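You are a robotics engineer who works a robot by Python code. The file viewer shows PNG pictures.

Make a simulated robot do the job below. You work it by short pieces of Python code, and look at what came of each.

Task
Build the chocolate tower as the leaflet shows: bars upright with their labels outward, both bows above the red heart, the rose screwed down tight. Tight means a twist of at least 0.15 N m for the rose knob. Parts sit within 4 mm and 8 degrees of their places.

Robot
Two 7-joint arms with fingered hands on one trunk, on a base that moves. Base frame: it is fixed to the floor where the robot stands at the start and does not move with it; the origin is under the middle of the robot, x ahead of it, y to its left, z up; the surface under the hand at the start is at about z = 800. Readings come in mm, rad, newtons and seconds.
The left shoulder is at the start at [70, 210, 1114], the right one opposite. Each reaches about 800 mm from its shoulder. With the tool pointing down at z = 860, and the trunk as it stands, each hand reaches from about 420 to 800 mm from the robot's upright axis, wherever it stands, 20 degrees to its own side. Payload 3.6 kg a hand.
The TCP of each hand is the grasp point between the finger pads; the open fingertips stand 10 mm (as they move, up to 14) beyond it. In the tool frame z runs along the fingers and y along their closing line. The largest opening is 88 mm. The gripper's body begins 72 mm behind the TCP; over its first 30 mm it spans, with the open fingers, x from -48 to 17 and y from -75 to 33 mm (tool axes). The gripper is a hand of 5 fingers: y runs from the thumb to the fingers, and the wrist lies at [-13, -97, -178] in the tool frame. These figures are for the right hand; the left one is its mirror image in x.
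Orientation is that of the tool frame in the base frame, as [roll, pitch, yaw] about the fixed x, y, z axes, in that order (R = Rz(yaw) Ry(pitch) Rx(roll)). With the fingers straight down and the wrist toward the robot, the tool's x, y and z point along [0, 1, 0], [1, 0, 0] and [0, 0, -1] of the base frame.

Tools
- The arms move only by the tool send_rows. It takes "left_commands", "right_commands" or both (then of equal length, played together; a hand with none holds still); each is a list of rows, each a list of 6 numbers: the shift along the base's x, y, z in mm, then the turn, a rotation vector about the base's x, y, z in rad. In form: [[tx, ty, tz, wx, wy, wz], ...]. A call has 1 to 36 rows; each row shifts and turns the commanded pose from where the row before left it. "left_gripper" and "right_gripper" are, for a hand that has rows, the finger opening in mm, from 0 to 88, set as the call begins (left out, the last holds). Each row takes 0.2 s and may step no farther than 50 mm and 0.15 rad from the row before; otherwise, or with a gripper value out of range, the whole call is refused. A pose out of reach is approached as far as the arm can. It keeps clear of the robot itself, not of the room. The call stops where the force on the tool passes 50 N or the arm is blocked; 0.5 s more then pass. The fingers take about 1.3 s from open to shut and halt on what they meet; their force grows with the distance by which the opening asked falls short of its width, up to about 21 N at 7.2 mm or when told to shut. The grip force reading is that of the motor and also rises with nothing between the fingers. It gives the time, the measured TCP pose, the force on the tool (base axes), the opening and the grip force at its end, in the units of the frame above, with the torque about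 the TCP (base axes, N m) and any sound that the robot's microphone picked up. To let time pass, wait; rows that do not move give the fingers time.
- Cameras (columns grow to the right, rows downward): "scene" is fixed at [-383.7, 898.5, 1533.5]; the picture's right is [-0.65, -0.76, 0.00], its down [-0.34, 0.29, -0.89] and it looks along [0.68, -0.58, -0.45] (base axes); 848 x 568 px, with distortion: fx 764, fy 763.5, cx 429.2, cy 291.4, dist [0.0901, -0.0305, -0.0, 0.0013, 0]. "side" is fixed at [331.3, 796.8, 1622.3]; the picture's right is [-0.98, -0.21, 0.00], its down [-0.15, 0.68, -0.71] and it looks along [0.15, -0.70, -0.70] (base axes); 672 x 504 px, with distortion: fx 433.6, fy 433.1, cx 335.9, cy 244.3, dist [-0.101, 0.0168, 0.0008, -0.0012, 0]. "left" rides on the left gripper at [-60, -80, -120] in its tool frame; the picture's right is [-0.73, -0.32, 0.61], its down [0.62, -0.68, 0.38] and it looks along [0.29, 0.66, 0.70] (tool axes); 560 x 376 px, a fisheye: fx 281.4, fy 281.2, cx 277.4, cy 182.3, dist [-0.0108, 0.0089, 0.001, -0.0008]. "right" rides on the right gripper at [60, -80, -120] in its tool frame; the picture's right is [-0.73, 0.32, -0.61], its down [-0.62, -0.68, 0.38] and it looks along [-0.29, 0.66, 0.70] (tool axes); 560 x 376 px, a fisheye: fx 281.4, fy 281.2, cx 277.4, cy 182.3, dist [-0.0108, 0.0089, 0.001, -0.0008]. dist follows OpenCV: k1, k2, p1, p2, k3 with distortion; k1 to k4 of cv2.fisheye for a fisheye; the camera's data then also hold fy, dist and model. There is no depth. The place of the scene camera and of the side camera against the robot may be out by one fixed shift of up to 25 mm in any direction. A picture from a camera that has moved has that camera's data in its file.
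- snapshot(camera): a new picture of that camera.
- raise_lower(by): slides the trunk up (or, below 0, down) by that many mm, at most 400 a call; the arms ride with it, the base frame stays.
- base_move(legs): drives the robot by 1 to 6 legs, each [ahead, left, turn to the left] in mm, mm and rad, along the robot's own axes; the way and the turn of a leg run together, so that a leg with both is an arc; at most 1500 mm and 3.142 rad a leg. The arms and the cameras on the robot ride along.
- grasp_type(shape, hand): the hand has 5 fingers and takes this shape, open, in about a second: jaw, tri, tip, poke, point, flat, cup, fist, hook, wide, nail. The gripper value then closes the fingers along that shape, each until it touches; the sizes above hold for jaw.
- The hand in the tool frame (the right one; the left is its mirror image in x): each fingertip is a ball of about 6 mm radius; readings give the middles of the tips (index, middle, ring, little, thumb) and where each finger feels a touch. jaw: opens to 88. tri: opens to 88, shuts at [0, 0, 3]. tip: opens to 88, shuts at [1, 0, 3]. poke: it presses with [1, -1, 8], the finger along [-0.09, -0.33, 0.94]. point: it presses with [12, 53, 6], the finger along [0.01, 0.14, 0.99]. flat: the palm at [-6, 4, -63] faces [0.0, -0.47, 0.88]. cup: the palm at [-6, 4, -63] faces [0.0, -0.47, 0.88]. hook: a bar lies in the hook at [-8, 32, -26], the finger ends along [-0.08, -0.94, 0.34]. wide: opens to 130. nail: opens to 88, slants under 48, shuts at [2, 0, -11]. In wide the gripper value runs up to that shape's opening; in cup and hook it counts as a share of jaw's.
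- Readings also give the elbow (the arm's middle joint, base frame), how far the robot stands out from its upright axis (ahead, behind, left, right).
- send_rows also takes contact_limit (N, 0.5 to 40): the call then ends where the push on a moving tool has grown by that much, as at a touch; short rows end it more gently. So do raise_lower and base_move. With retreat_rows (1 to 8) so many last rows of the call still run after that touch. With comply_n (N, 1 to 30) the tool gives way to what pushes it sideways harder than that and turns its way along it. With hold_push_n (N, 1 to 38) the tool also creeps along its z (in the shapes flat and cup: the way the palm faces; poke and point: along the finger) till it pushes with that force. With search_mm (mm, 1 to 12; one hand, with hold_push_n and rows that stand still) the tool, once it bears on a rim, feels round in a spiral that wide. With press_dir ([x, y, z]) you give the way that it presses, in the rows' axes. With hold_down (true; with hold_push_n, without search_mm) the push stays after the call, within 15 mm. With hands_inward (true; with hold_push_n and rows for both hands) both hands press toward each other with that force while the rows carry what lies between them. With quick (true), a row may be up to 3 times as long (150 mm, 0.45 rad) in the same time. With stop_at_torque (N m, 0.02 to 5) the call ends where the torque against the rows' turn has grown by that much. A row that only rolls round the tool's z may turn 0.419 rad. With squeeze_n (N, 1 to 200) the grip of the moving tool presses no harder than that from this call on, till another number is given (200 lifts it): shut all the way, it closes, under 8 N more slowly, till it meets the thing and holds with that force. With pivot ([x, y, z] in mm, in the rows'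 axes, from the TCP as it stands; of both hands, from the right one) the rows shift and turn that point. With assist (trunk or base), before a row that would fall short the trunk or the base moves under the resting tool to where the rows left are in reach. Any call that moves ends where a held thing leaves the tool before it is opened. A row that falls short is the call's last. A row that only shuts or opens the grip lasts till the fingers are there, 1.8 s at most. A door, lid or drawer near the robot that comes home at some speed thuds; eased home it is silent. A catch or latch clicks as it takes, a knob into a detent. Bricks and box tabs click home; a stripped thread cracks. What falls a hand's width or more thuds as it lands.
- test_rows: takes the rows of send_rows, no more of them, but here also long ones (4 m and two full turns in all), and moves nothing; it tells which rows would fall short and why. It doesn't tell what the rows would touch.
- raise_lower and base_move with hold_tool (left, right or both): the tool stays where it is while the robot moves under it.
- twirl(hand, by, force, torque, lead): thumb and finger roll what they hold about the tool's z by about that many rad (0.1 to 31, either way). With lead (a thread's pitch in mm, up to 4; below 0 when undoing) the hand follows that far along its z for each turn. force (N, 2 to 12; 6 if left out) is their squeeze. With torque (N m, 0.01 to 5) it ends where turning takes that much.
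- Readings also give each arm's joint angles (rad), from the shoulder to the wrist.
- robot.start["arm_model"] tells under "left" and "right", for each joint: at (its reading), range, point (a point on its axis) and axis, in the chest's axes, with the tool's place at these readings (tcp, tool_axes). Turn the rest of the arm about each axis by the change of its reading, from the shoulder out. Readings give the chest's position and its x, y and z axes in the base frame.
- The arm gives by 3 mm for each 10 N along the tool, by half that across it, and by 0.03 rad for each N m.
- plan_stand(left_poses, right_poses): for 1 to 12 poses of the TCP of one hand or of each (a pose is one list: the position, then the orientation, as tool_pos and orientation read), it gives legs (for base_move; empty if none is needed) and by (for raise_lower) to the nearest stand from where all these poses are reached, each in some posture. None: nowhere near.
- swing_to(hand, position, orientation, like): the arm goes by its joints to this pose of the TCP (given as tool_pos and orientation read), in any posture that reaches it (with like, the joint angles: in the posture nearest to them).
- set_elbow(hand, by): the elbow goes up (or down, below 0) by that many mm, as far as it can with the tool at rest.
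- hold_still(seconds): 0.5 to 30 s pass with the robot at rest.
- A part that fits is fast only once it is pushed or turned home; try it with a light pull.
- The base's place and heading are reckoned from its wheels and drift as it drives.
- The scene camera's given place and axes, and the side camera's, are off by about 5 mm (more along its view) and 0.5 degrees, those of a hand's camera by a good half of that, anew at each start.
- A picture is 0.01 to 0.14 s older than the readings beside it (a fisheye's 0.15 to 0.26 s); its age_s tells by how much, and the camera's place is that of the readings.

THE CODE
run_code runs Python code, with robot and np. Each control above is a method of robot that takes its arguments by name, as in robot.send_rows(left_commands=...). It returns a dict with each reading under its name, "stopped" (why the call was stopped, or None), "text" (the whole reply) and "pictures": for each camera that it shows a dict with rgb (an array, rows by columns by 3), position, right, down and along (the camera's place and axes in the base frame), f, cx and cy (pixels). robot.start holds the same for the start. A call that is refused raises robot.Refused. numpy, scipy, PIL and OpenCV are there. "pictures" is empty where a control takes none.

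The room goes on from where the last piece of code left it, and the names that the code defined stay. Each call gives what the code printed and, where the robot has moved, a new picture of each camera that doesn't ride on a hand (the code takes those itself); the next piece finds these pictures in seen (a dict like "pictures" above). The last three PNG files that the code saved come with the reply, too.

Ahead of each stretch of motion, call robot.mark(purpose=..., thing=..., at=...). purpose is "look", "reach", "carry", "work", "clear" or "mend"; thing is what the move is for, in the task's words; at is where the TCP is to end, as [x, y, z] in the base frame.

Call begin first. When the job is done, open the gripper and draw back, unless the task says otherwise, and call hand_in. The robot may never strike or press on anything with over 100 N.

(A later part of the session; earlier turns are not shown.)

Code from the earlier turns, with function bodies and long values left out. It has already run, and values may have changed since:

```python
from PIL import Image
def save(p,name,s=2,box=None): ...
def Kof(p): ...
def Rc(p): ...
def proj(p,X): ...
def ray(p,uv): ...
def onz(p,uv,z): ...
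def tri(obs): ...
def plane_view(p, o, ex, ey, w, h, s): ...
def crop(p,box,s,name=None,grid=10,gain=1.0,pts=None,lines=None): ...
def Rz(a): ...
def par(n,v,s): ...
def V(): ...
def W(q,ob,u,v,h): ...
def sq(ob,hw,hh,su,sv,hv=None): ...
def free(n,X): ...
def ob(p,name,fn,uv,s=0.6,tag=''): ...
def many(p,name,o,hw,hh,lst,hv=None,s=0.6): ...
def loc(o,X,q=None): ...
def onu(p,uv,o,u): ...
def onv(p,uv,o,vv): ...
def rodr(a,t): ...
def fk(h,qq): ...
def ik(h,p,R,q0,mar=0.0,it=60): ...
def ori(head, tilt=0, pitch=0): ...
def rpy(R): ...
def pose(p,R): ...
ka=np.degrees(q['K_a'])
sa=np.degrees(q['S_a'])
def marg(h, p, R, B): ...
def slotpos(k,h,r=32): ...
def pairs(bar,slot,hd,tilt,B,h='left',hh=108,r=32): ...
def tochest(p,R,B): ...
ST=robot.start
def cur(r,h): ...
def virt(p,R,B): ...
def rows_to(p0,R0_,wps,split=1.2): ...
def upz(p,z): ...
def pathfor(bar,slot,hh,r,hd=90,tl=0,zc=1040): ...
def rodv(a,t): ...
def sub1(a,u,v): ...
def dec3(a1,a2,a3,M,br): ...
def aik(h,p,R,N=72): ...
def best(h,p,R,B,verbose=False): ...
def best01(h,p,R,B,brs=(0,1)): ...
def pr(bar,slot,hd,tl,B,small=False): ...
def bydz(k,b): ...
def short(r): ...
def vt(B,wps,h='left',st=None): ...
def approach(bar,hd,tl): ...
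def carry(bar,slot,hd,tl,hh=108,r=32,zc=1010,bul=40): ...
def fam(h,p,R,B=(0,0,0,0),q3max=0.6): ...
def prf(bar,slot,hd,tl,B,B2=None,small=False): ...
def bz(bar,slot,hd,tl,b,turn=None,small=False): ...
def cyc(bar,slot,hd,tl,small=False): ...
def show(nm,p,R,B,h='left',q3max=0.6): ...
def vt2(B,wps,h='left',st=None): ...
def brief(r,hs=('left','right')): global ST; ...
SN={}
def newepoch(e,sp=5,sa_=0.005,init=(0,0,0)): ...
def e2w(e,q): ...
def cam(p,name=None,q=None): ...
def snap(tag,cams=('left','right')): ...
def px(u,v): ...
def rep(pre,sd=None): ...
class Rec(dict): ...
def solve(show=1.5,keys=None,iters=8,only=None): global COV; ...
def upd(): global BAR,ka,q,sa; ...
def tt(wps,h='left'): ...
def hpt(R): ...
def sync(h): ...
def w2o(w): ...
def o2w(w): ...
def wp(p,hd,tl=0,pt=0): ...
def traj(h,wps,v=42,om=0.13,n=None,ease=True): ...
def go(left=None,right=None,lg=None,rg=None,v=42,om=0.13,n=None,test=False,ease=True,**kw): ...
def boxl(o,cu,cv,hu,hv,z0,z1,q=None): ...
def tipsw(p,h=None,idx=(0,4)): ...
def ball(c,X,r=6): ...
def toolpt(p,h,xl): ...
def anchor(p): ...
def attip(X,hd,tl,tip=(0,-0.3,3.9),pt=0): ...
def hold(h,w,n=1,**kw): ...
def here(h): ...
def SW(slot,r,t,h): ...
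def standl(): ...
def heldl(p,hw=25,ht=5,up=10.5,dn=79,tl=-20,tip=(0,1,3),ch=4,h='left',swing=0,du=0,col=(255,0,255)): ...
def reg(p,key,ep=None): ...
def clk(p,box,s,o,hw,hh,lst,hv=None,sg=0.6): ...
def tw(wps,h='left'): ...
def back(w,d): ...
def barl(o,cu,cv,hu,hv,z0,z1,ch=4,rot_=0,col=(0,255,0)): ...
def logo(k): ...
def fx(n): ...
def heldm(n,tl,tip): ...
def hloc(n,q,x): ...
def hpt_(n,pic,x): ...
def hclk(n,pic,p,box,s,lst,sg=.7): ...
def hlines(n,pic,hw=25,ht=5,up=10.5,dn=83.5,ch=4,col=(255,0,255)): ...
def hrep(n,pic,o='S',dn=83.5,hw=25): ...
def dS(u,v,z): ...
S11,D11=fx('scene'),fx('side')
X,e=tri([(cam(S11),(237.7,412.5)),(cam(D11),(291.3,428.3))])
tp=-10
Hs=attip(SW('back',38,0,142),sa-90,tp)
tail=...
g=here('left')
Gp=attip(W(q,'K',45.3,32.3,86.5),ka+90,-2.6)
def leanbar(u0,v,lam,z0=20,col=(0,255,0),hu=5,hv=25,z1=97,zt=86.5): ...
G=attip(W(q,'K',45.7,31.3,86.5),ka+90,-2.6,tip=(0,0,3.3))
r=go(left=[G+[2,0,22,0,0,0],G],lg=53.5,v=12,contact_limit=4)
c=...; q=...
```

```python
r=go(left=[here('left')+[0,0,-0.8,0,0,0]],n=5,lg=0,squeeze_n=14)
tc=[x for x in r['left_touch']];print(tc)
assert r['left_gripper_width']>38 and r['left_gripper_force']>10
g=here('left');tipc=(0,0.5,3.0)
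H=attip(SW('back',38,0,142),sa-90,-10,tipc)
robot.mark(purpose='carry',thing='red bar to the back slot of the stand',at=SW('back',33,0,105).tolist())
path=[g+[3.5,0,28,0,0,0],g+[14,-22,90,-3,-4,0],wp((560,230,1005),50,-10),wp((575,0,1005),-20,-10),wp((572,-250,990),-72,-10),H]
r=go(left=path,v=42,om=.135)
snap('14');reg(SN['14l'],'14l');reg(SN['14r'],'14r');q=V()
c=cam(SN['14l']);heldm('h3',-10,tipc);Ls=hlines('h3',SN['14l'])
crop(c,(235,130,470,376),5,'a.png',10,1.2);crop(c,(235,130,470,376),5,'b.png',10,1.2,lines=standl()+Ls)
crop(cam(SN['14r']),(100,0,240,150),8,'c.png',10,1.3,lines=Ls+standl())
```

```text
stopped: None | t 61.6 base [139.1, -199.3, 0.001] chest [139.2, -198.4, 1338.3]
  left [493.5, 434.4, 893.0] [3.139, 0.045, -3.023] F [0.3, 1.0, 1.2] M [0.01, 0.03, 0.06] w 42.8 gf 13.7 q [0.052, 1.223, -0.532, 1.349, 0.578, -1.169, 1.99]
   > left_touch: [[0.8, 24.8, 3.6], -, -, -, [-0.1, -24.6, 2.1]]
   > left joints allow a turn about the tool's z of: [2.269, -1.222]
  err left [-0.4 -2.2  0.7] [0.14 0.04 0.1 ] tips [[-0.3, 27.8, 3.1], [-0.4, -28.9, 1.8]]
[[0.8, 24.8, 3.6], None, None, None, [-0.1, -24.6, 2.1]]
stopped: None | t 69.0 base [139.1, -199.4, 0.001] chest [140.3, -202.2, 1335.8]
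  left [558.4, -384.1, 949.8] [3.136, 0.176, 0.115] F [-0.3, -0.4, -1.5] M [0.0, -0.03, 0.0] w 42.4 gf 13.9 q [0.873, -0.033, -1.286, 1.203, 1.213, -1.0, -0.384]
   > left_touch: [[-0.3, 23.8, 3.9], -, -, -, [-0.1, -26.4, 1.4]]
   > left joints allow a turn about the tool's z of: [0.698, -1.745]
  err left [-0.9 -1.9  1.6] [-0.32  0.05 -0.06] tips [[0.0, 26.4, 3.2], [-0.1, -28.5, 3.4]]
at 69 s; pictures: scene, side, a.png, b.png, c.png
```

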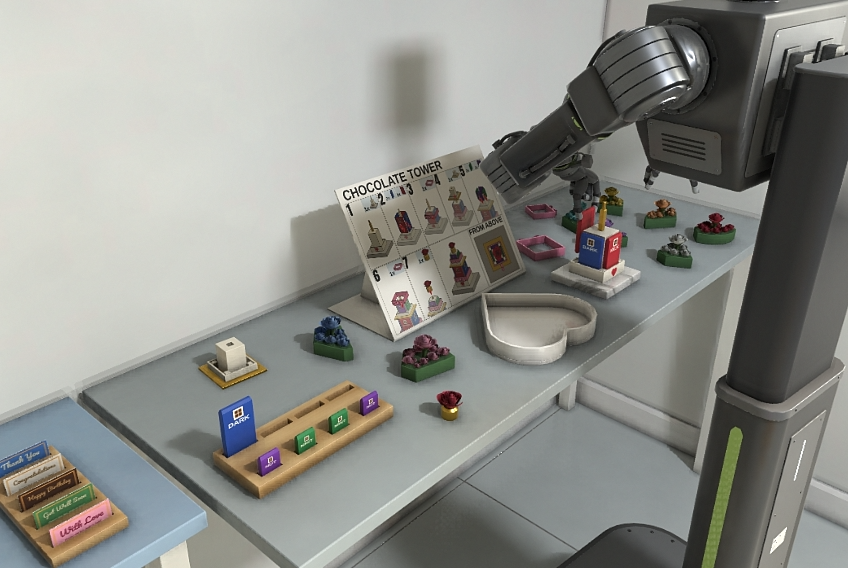

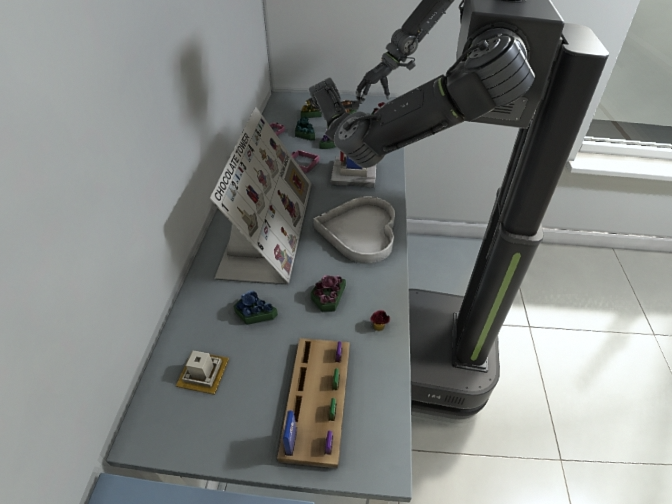

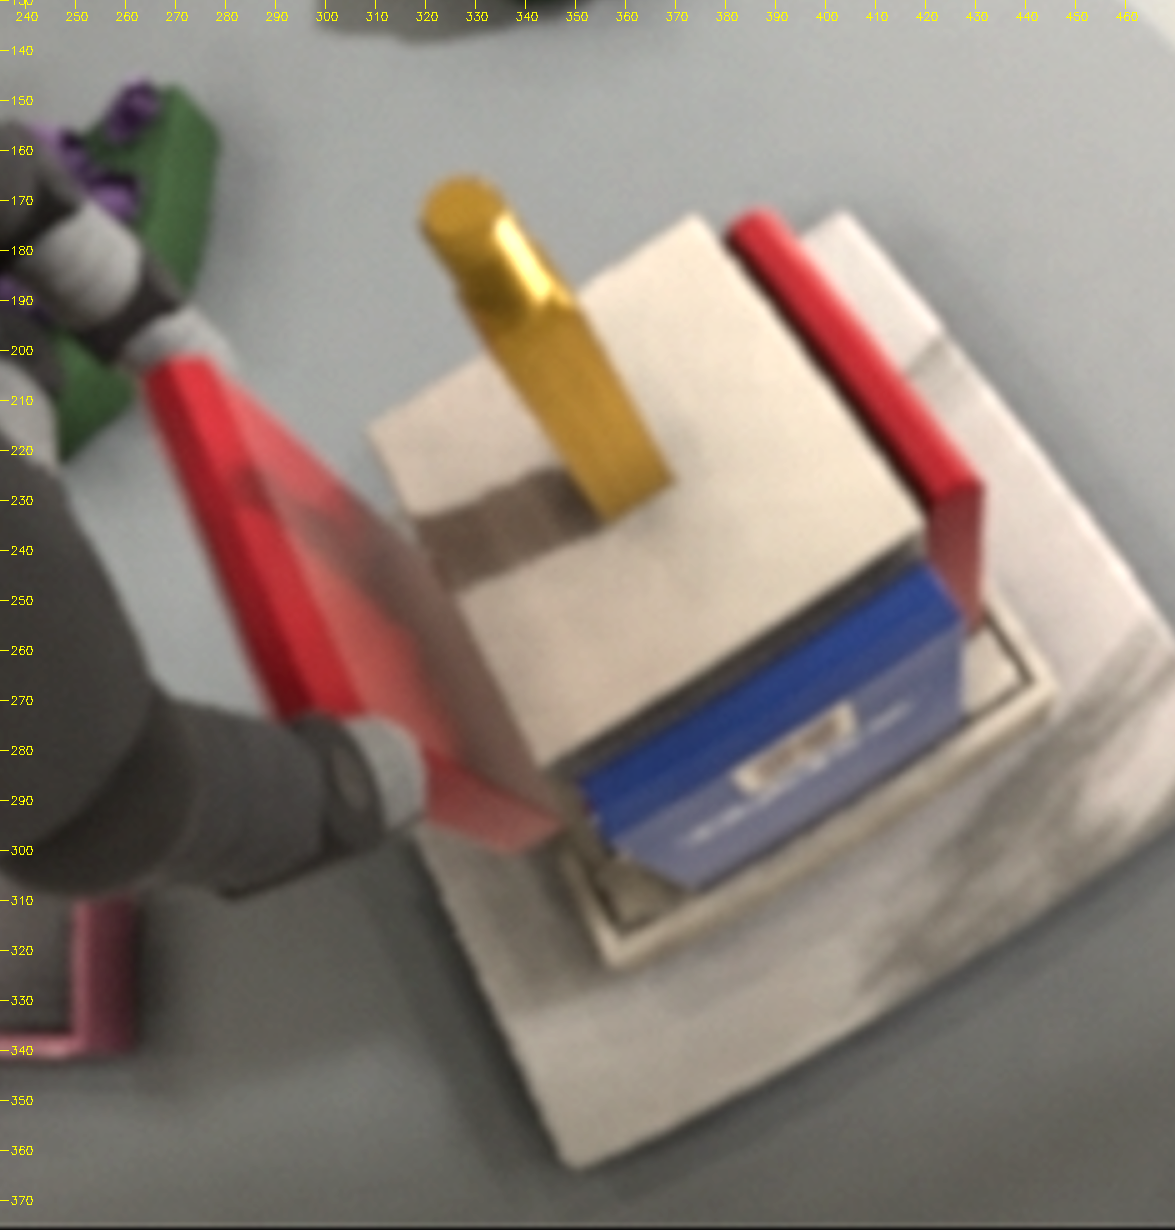

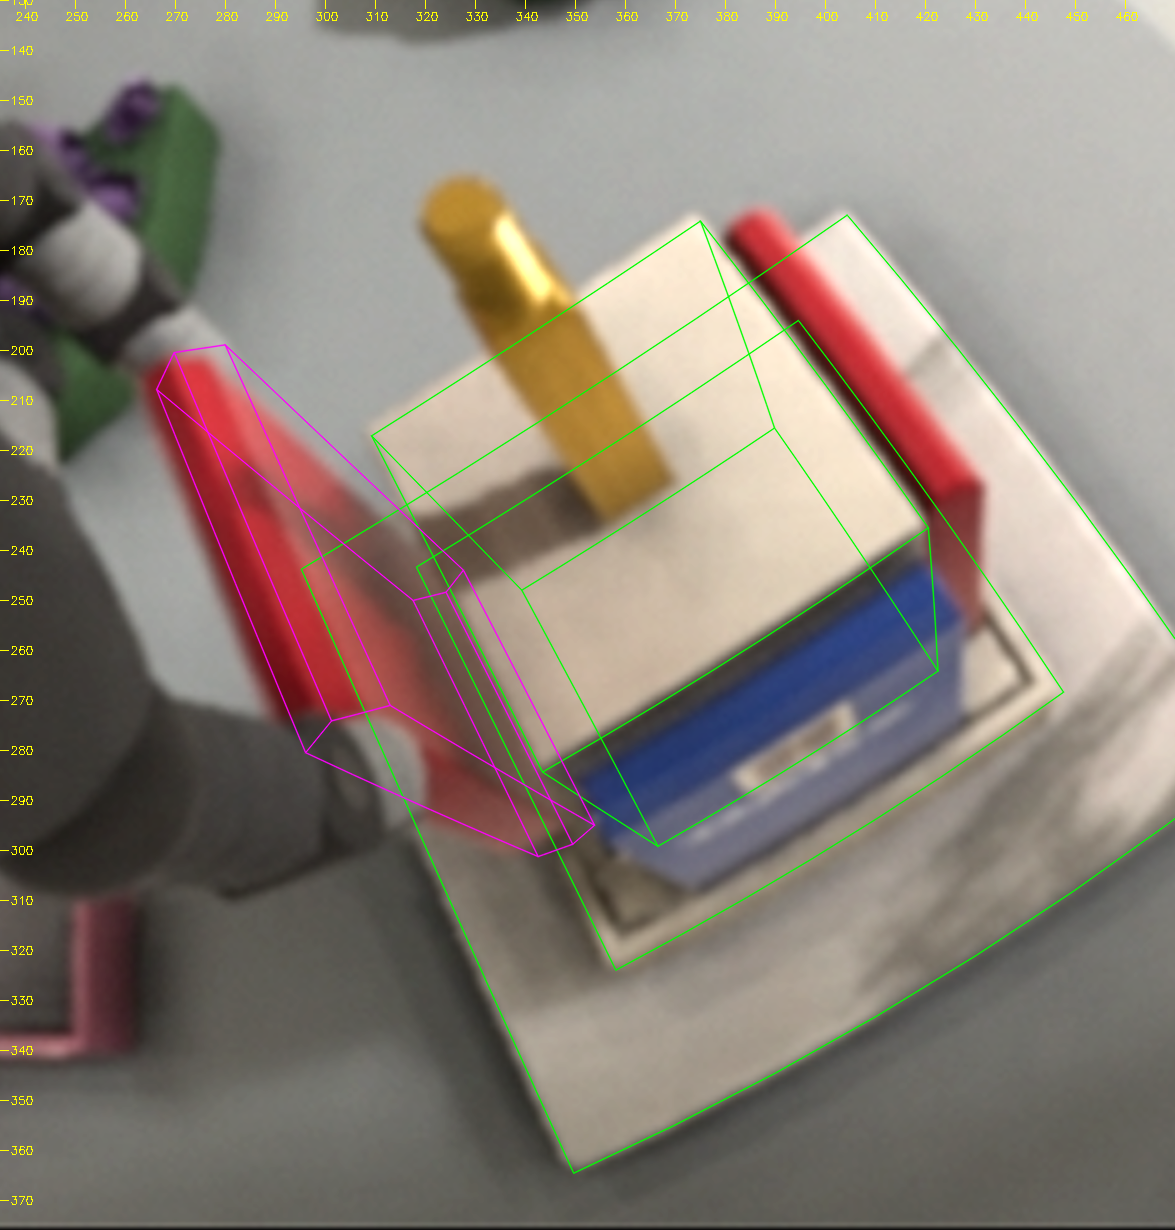

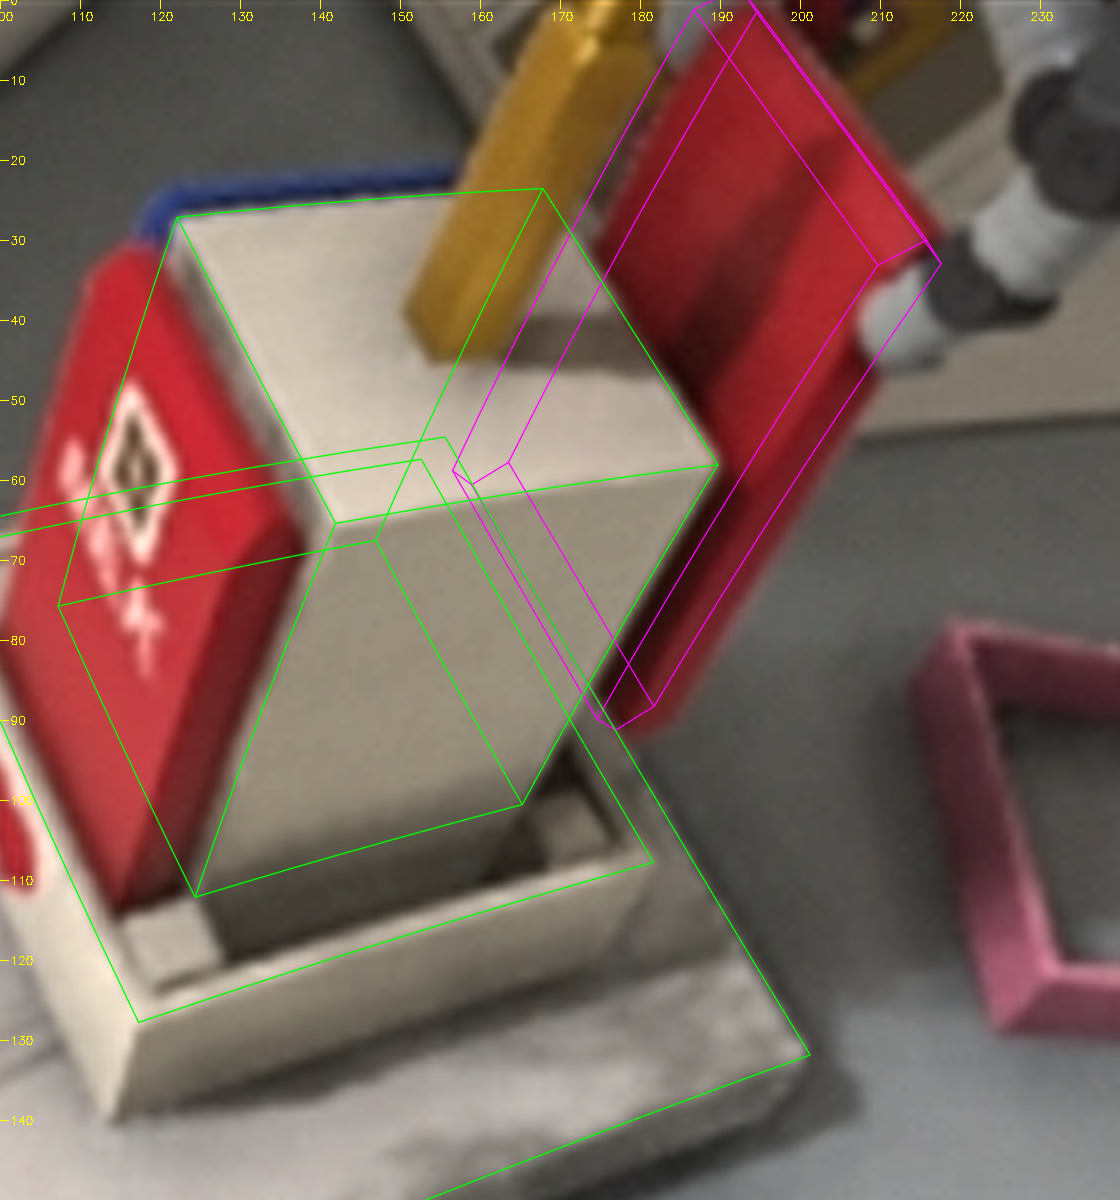

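```python
p=SN['14l'];bx=(235,130)
clk(p,bx,5,'S','c','ch',[(1,-1,365,432),(-1,-1,695,213),(-1,1,925,520),(1,1,538,768)]);clk(p,bx,5,'S','pl','ph',[(1,1,572,1170),(-1,-1,845,210)],sg=.8)
clk(p,bx,5,'S','wi','wh',[(1,1,622,935),(-1,1,1032,680)]);clk(p,bx,5,'S','r','tip',[(0,0,462,208)])
hclk('h3',p,p,bx,5,[((5,-25,79.5),513,855),((0,-25,83.5),555,835),((0,25,-10.5),160,360),((-5,25,-6.5),207,357)],1)
pr_=SN['14r'];bx=(100,0)
clk(pr_,bx,8,'S','c','ch',[(1,-1,720,465),(-1,-1,338,524),(-1,1,175,215)]);clk(pr_,bx,8,'S','w','wh',[(-1,-1,143,1020)]);clk(pr_,bx,8,'S','w','ph',[(-1,-1,112,1122)]);clk(pr_,bx,8,'S','pl','ph',[(1,-1,808,1052)])
hclk('h3',p,pr_,bx,8,[((5,25,79.5),678,718),((0,25,83.5),635,742)],.8)
sd=solve();upd();rep(('h3','14l','left_','S_x','S_y'),sd);hrep('h3',p)
Ls=hlines('h3',p)
crop(cam(p),(235,170,400,330),7,'b.png',10,1.2,lines=standl()+Ls);crop(cam(pr_),(140,0,240,130),9,'c.png',10,1.3,lines=Ls+standl())
```

```text
resid 0r right S pl ph -1 1 [3.  0.9]
  resid 10l left S w ph -1 1 [ 1.6 -1.7]
{'left_p0': (-0.4, 0.5), 'left_r0': (-0.0006, 0.0017), 'left_p1': (-2.1, 0.5), 'left_r1': (0.001, 0.0016), 'left_p2': (-0.8, 0.7), 'left_r2': (0.0009, 0.0016), 'S_x': (520.7, 0.6), 'S_y': (-387.2, 0.6), '14l_p0': (-0.2, 0.7), '14l_r0': (0.0005, 0.0016), '14l_p1': (0.2, 0.6), '14l_r1': (-0.0008, 0.0016), '14l_p2': (-0.5, 0.6), '14l_r2': (-0.0006, 0.0015), 'h3p0': (2.3, 0.6), 'h3r0': (-0.0, 0.0071), 'h3p1': (1.0, 0.4), 'h3r1': (0.0, 0.0086), 'h3p2': (3.4, 0.8), 'h3r2': (-0.0, 0.0125)}
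tip [ 39.2  -2.1 141.9] bot [39.8 -3.9 58.4] bot+ [ 39.9 -28.8  58.9] bot- [39.8 21.1 57.9]
at 69 s; pictures: b.png, c.png
```

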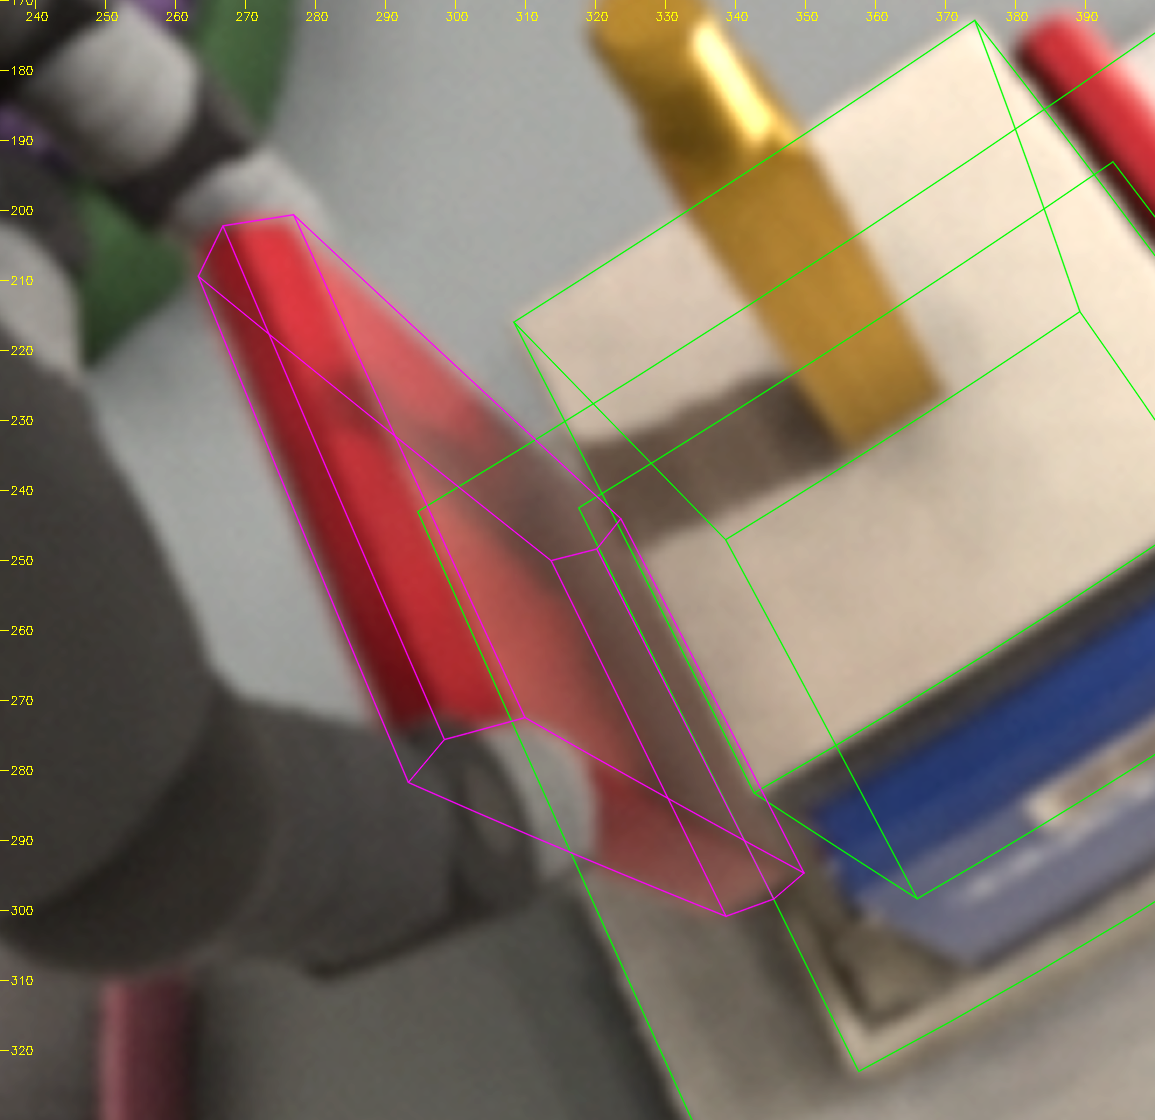

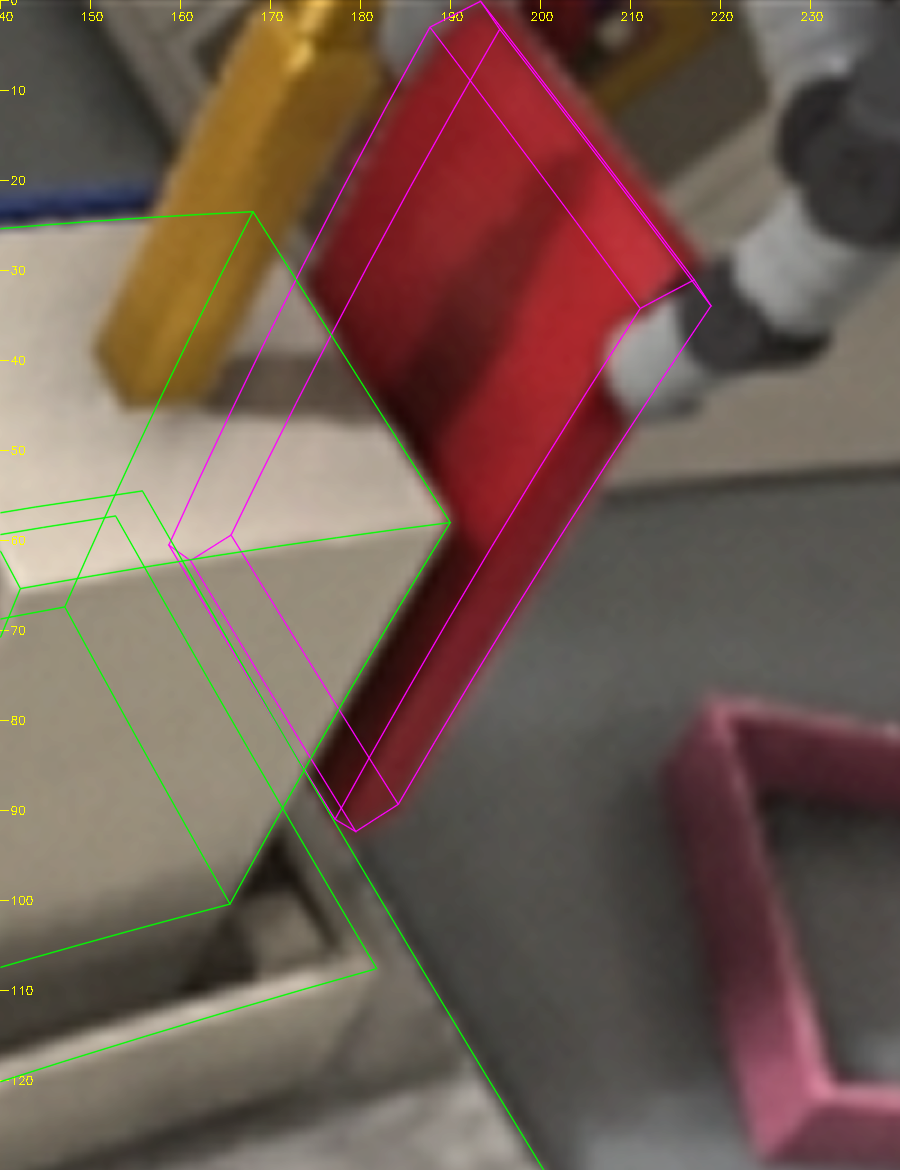

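```python
anchor(SN['14l']);g=here('left')
r=go(left=[g+dS(-7.0,3.4,-6),g+dS(-7.0,3.3,-20),g+dS(-7.2,2.8,-42)],v=4,contact_limit=3)
snap('15');reg(SN['15l'],'15l');q=V()
hrep('h3',SN['15l'])
crop(SN['15l'],(215,100,500,376),4,'a.png',10,1.2);crop(SN['15r'],(90,0,240,150),7,'b.png',10,1.3)
```

```text
anchor shift [-1.12 -1.69  1.01 -0.14 -0.08 -0.27]
stopped: stopped in row 14 (left hand): the force on the tool changed by as much as was asked; the commanded pose now lies on the row's line, as far along as the tool got | t 72.4 base [139.1, -199.4, 0.001] chest [140.6, -202.3, 1335.4]
  left [553.6, -380.6, 911.0] [3.137, 0.177, 0.116] F [0.7, -0.7, 1.0] M [0.0, -0.01, 0.03] w 42.3 gf 13.9 q [0.932, -0.03, -1.492, 1.124, 1.365, -0.82, -0.41]
   > left_touch: [[0.0, 25.1, 3.4], -, -, -, [0.1, -26.3, 3.0]]
   > left joints allow a turn about the tool's z of: [0.524, -1.745]
   > stopped in row 14 (left hand): the force on the tool changed by as much as was asked; the commanded pose now lies on the row's line, as far along as the tool got
tip [ 35.    1.7 103.7] bot [35.6 -0.1 20.2] bot+ [ 35.7 -25.1  20.7] bot- [35.5 24.9 19.6]
at 72 s; pictures: scene, side, a.png, b.png
```

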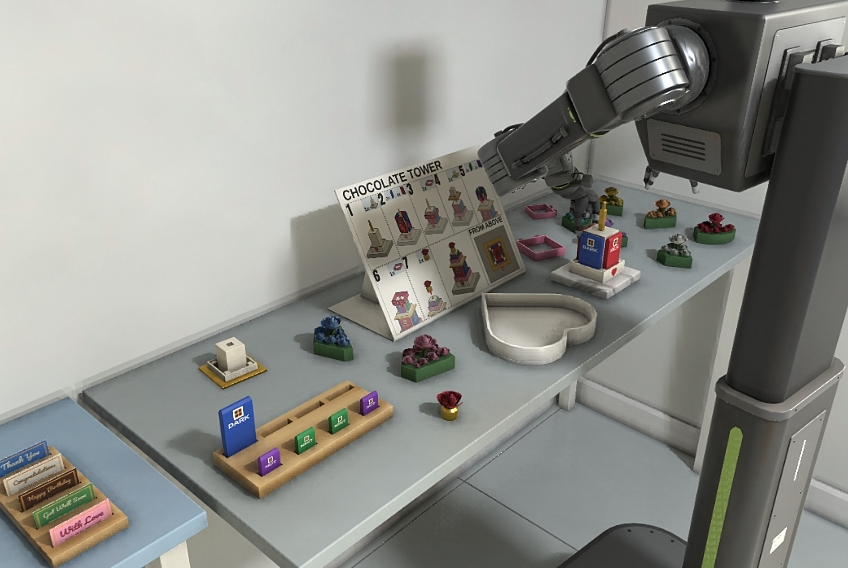

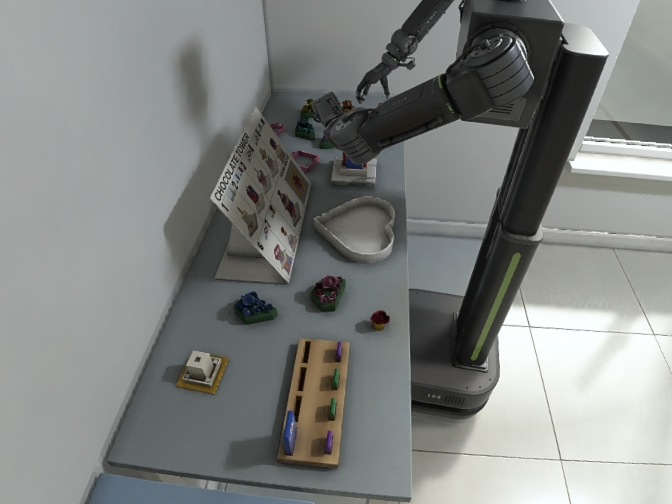

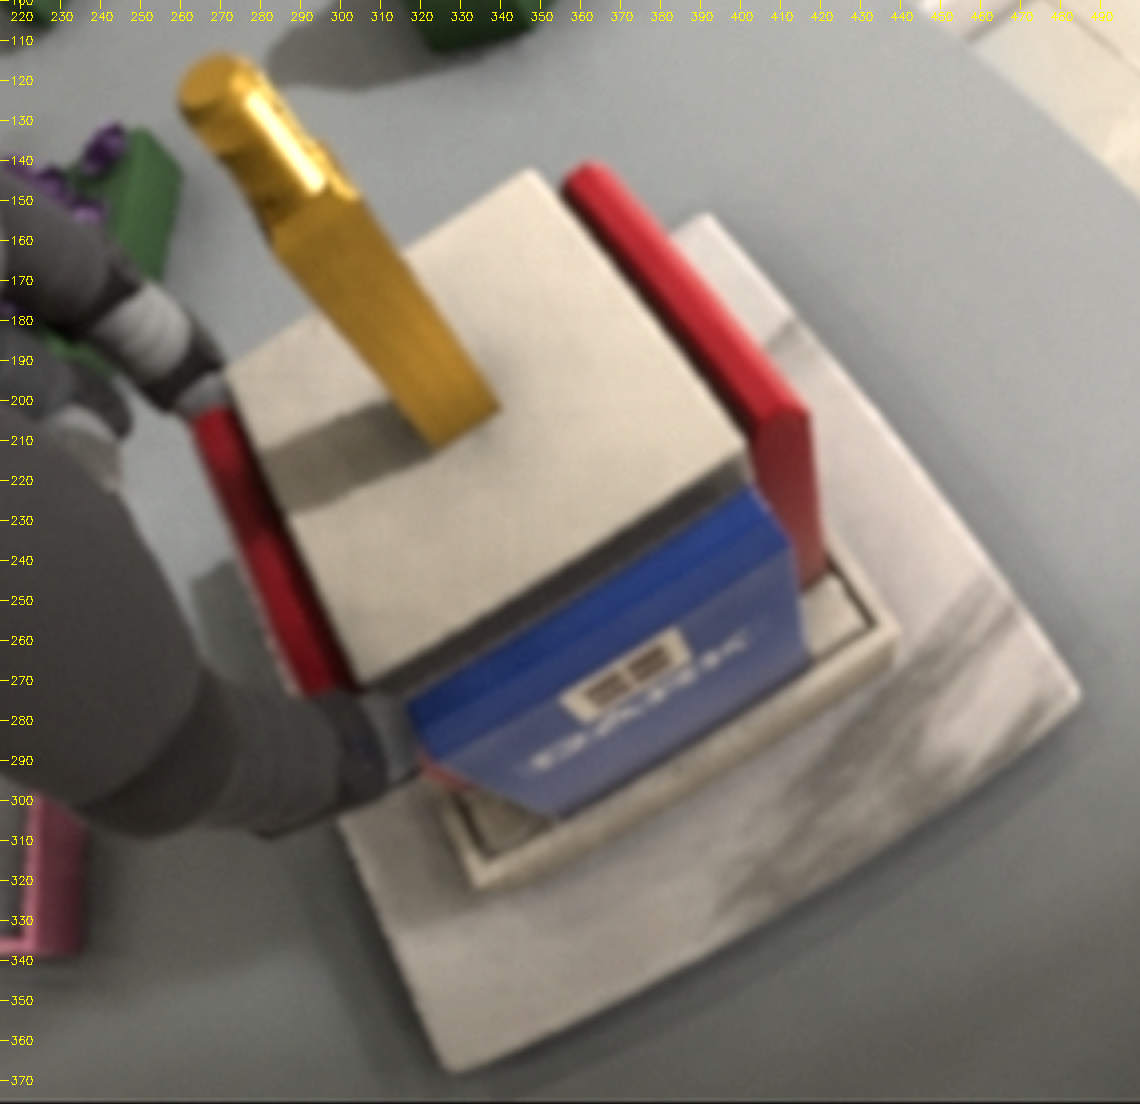

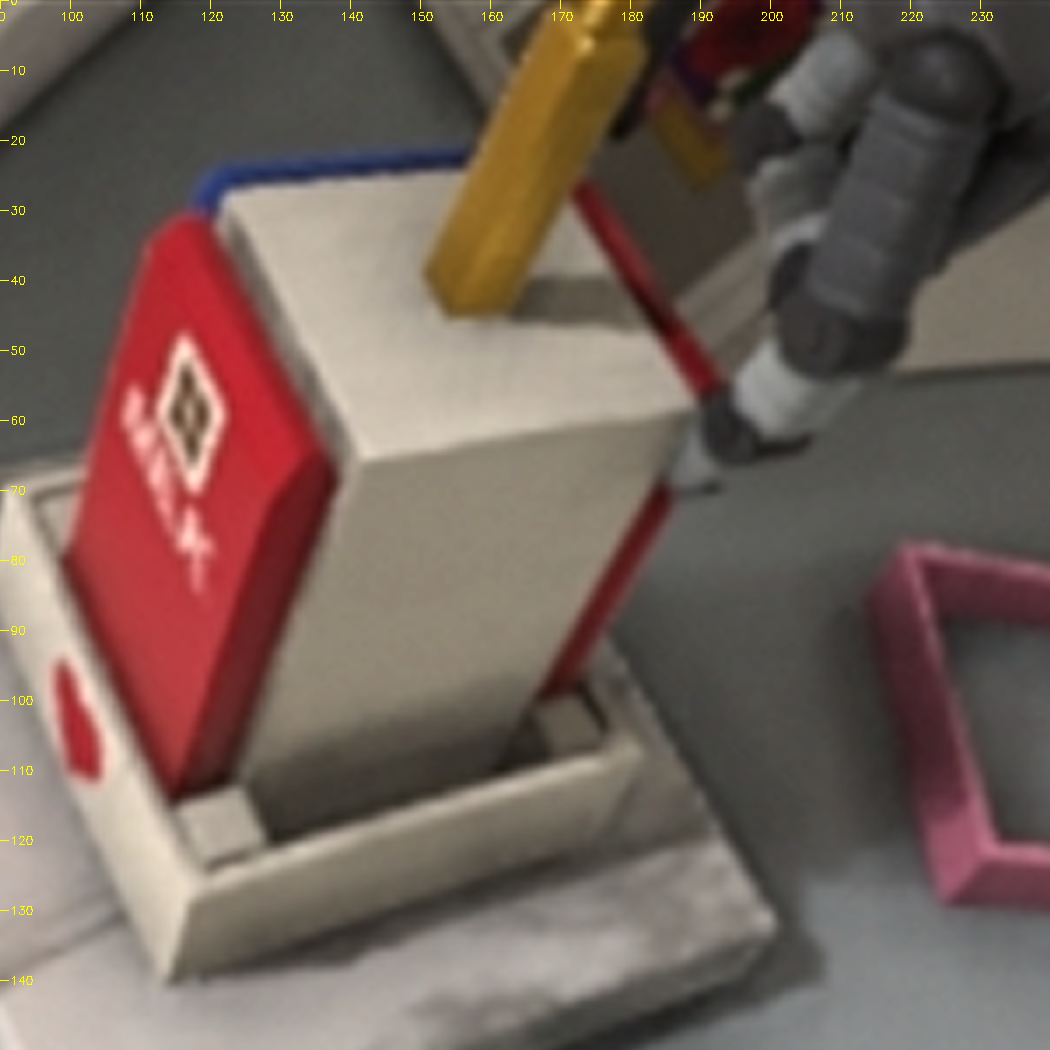

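```python
aa=np.degrees(q['A_a'])
def fw(w,B,h='left'): return round(float(fam(h,w[:3],ori(*w[3:]),B)),2)
for b in [(139,-199,-40),(139,-199,-50),(139,-199,-60),(180,-220,-45),(200,-240,-40),(180,-180,-55)]:
  for dz in (120,224):
    B=(b[0],b[1],np.radians(b[2]),dz)
    s=f'{b} {dz} slot {[fw(attip(SW("right",35,0,z),sa-180,-8),B) for z in (102,160)]}'
    for tl in (-15,-30):
        s+=f' | t{tl} pick {[fw(attip(W(q,"A",0,32,z),aa,tl),B) for z in (9,120)]} place {[fw(attip(SW("right",32,0,z),sa-180,tl),B) for z in (54,130,205)]}'
    print(s)
print('right arm')
for b in [(139,-199,0),(200,-199,0),(200,-150,-10),(200,-120,0)]:
  for dz in (120,224):
    B=(b[0],b[1],np.radians(b[2]),dz)
    def fr(w):
        r=aik('right',*tochest(w[:3],ori(*w[3:]),B))
        if r is None:return -1
        return round(float((r[1].min(-1)-5*(r[2][:,2]+1114+dz<980)).max()),2)
    print(b,dz,[fr(attip(W(q,'A',-30,0,z),aa-90,30)) for z in(9,120)],[fr(attip(SW('back',30,0,z),sa+90,30)) for z in (54,130,205)])
c=cam(SN['1r']);Image.fromarray(np.hstack([plane_view(c,W(q,'A',60,60,17),Rz(q['A_a'])@[0,-1,0],Rz(q['A_a'])@[-1,0,0],120,120,5),plane_view(cam(SN['5l']),W(q,'A',60,60,17),Rz(q['A_a'])@[0,-1,0],Rz(q['A_a'])@[-1,0,0],120,120,5)])).save('a.png')
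```

```text
(139, -199, -40) 120 slot [0.3, 0.27] | t-15 pick [0.57, 0.45] place [0.23, 0.21, 0.14] | t-30 pick [0.81, 0.59] place [-0.04, -0.05, -0.1]
(139, -199, -40) 224 slot [0.34, 0.33] | t-15 pick [0.73, 0.56] place [0.19, 0.23, 0.22] | t-30 pick [1.0, 0.8] place [-1.0, -0.07, -0.04]
(139, -199, -50) 120 slot [0.34, 0.29] | t-15 pick [0.56, 0.42] place [0.3, 0.24, 0.19] | t-30 pick [0.74, 0.47] place [0.09, 0.06, -0.0]
(139, -199, -50) 224 slot [0.4, 0.38] | t-15 pick [0.7, 0.55] place [0.31, 0.31, 0.27] | t-30 pick [0.98, 0.72] place [0.02, 0.09, 0.08]
(139, -199, -60) 120 slot [0.34, 0.28] | t-15 pick [0.57, 0.37] place [0.32, 0.26, 0.17] | t-30 pick [0.66, 0.39] place [0.18, 0.11, 0.05]
(139, -199, -60) 224 slot [0.47, 0.41] | t-15 pick [0.69, 0.56] place [0.4, 0.35, 0.29] | t-30 pick [0.99, 0.64] place [0.18, 0.18, 0.13]
(180, -220, -45) 120 slot [0.4, 0.37] | t-15 pick [0.46, 0.34] place [0.35, 0.33, 0.26] | t-30 pick [0.64, 0.36] place [0.17, 0.13, 0.08]
(180, -220, -45) 224 slot [0.45, 0.42] | t-15 pick [0.6, 0.46] place [0.38, 0.36, 0.33] | t-30 pick [0.91, 0.61] place [0.13, 0.17, 0.15]
(200, -240, -40) 120 slot [0.41, 0.4] | t-15 pick [0.43, 0.33] place [0.38, 0.34, 0.3] | t-30 pick [0.6, 0.32] place [0.18, 0.17, 0.11]
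(200, -240, -40) 224 slot [0.47, 0.44] | t-15 pick [0.58, 0.43] place [0.38, 0.39, 0.34] | t-30 pick [0.9, 0.58] place [0.15, 0.18, 0.19]
(180, -180, -55) 120 slot [0.41, 0.36] | t-15 pick [0.44, 0.3] place [0.38, 0.32, 0.27] | t-30 pick [0.6, 0.32] place [0.19, 0.16, 0.08]
(180, -180, -55) 224 slot [0.48, 0.45] | t-15 pick [0.57, 0.43] place [0.41, 0.39, 0.34] | t-30 pick [0.89, 0.58] place [0.16, 0.2, 0.17]
right arm
(139, -199, 0) 120 [0.06, 0.04] [0.29, 0.22, 0.16]
(139, -199, 0) 224 [0.14, 0.06] [0.26, 0.29, 0.24]
(200, -199, 0) 120 [0.02, 0.01] [0.38, 0.33, 0.25]
(200, -199, 0) 224 [0.11, 0.01] [0.42, 0.38, 0.35]
(200, -150, -10) 120 [0.04, 0.05] [0.26, 0.21, 0.16]
(200, -150, -10) 224 [0.17, 0.04] [0.26, 0.28, 0.23]
(200, -120, 0) 120 [0.01, -0.03] [0.25, 0.2, 0.21]
(200, -120, 0) 224 [0.23, 0.07] [0.32, 0.3, 0.22]
at 72 s; pictures: a.png
```

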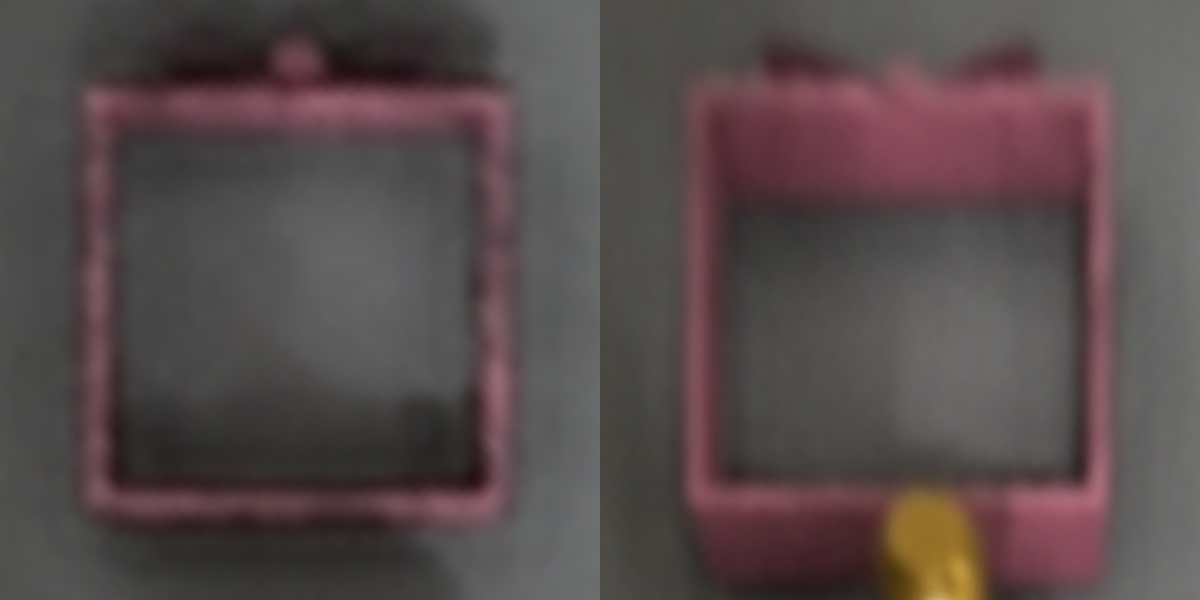

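```python
def turned(w,deg,c=None):
    # pose seen from a base turned by deg, expressed for the present stand
    c=np.array([*ST['robot x, y, heading'][:2],0]) if c is None else c
    w=np.array(w,float);w[:3]=Rz(-np.radians(deg))@(w[:3]-c)+c;w[3]-=deg;return w
gr=here('right');print(tw([turned(gr,d) for d in(-15,-30,-45,-60)],'right'))
g=here('left');tp=-8
Gp=attip(W(q,'K',35,96,86.5),ka+90,tp)
pre=[g+[5,0,34,0,0,0],wp((575,-270,1000),-72,-10),wp((575,0,1010),-20,-10),wp((560,290,1000),50,tp),Gp+[0,0,48,0,0,0],Gp,Gp+[0,0,30,0,0,0],Gp+[10,-30,95,-3,0,0],wp((520,300,1015),50,tp),wp((510,80,1030),-25,tp)]
Hs=attip(SW('right',38,0,142),sa-180,tp)
post=[wp((600,-420,1020),-130,tp),wp((540,-445,985),-168,tp),Hs,Hs-[0,0,42,0,0,0],Hs]
print(tw(pre+[turned(w,-60) for w in post]))
print(turned(pre[-1],60))
```

```text
right row 2, 3, 4 (row 2: joint 1, 2 at its end ; short by 55.0 mm and 0.105 rad; the last pose is in reach wi
every row is in reach
[ 566.51749782 -380.90882226 1030.          -85.           -8.
    0.        ]
at 72 s; pictures: scene, side
```

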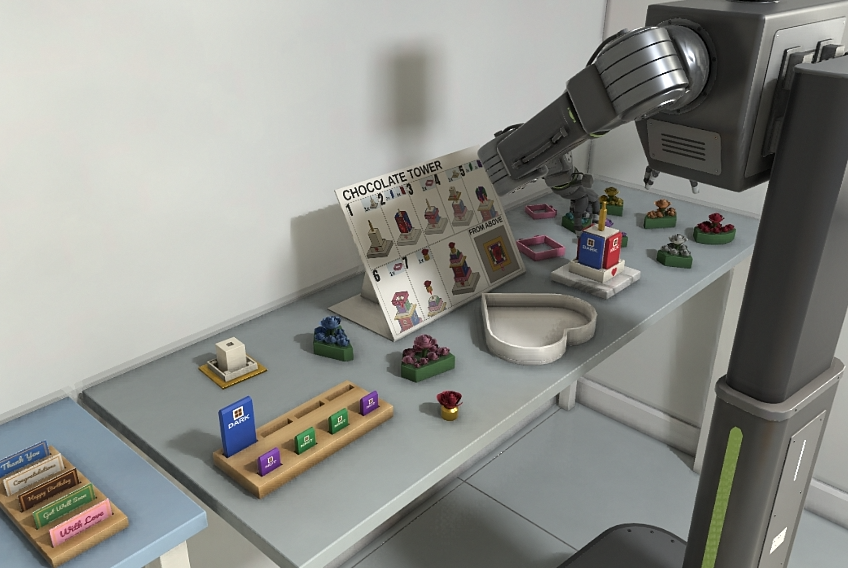

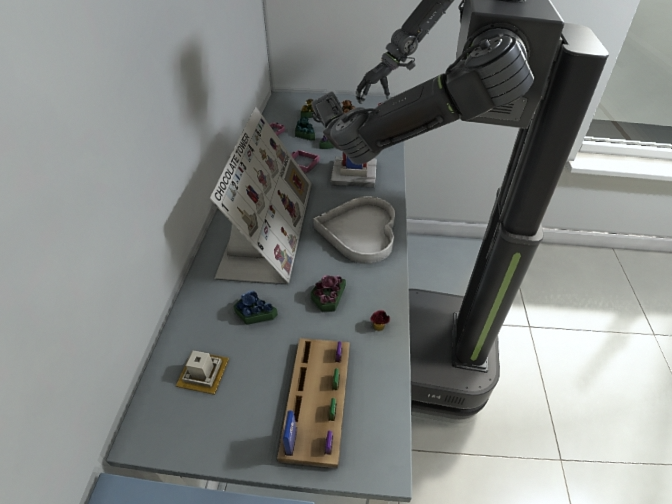

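```python
robot.mark(purpose='clear',thing='red bar in the back slot',at=(g[:3]+[5,0,34]).tolist())
hold('left',57)
robot.mark(purpose='reach',thing='second blue bar in the rack',at=Gp[:3].tolist())
r=go(left=[g+[5,0,34,0,0,0],wp((578,-270,1000),-72,-10),wp((575,0,1010),-20,-10),wp((555,290,1000),52,tp),Gp+[0,0,48,0,0,0]],v=46,om=.14)
snap('16',('left',));reg(SN['16l'],'16l');q=V()
c=cam(SN['16l'])
crop(c,(190,120,400,376),5,'b.png',10,1.3,lines=[ball(c,X) for X in tipsw(SN['16l'])]+leanbar(35,96,0)+boxl('K',0,0,55,130,20,20)[:1])
snap('16',('right',));crop(SN['16r'],(90,0,240,150),7,'c.png',10,1.3)
```

```text
stopped: None | t 74.0 base [139.1, -199.3, 0.001] chest [140.2, -202.3, 1335.4]
  left [553.3, -380.6, 910.8] [3.137, 0.177, 0.115] F [-0.2, 0.0, -0.4] M [0.0, 0.0, 0.0] w 56.8 gf 0.0 q [0.93, -0.03, -1.492, 1.124, 1.365, -0.82, -0.412]
   > left_mean force: [0.51, 0.19, 0.53]
   > right_mean force: [0.03, -0.3, 0.21]
   > left joints allow a turn about the tool's z of: [0.524, -1.745]
  tips [[-0.3, 35.6, 3.5], [-0.3, -34.7, 2.1]]
stopped: None | t 81.0 base [139.1, -199.4, 0.001] chest [138.7, -198.1, 1334.8]
  left [474.6, 497.2, 943.4] [3.141, 0.14, -3.026] F [-0.2, -0.4, -0.1] M [0.02, -0.03, -0.03] w 57.1 gf 0.1 q [0.443, 1.522, -1.15, 1.354, 0.822, -0.869, 2.091]
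   > left joints allow a turn about the tool's z of: [0.873, -1.222]
  err left [-0.5 -2.7  1.4] [ 0.04 -0.02 -0.07] tips [[-0.3, 35.6, 3.5], [-0.3, -34.7, 2.1]]
at 81 s; pictures: scene, side, b.png, c.png
```

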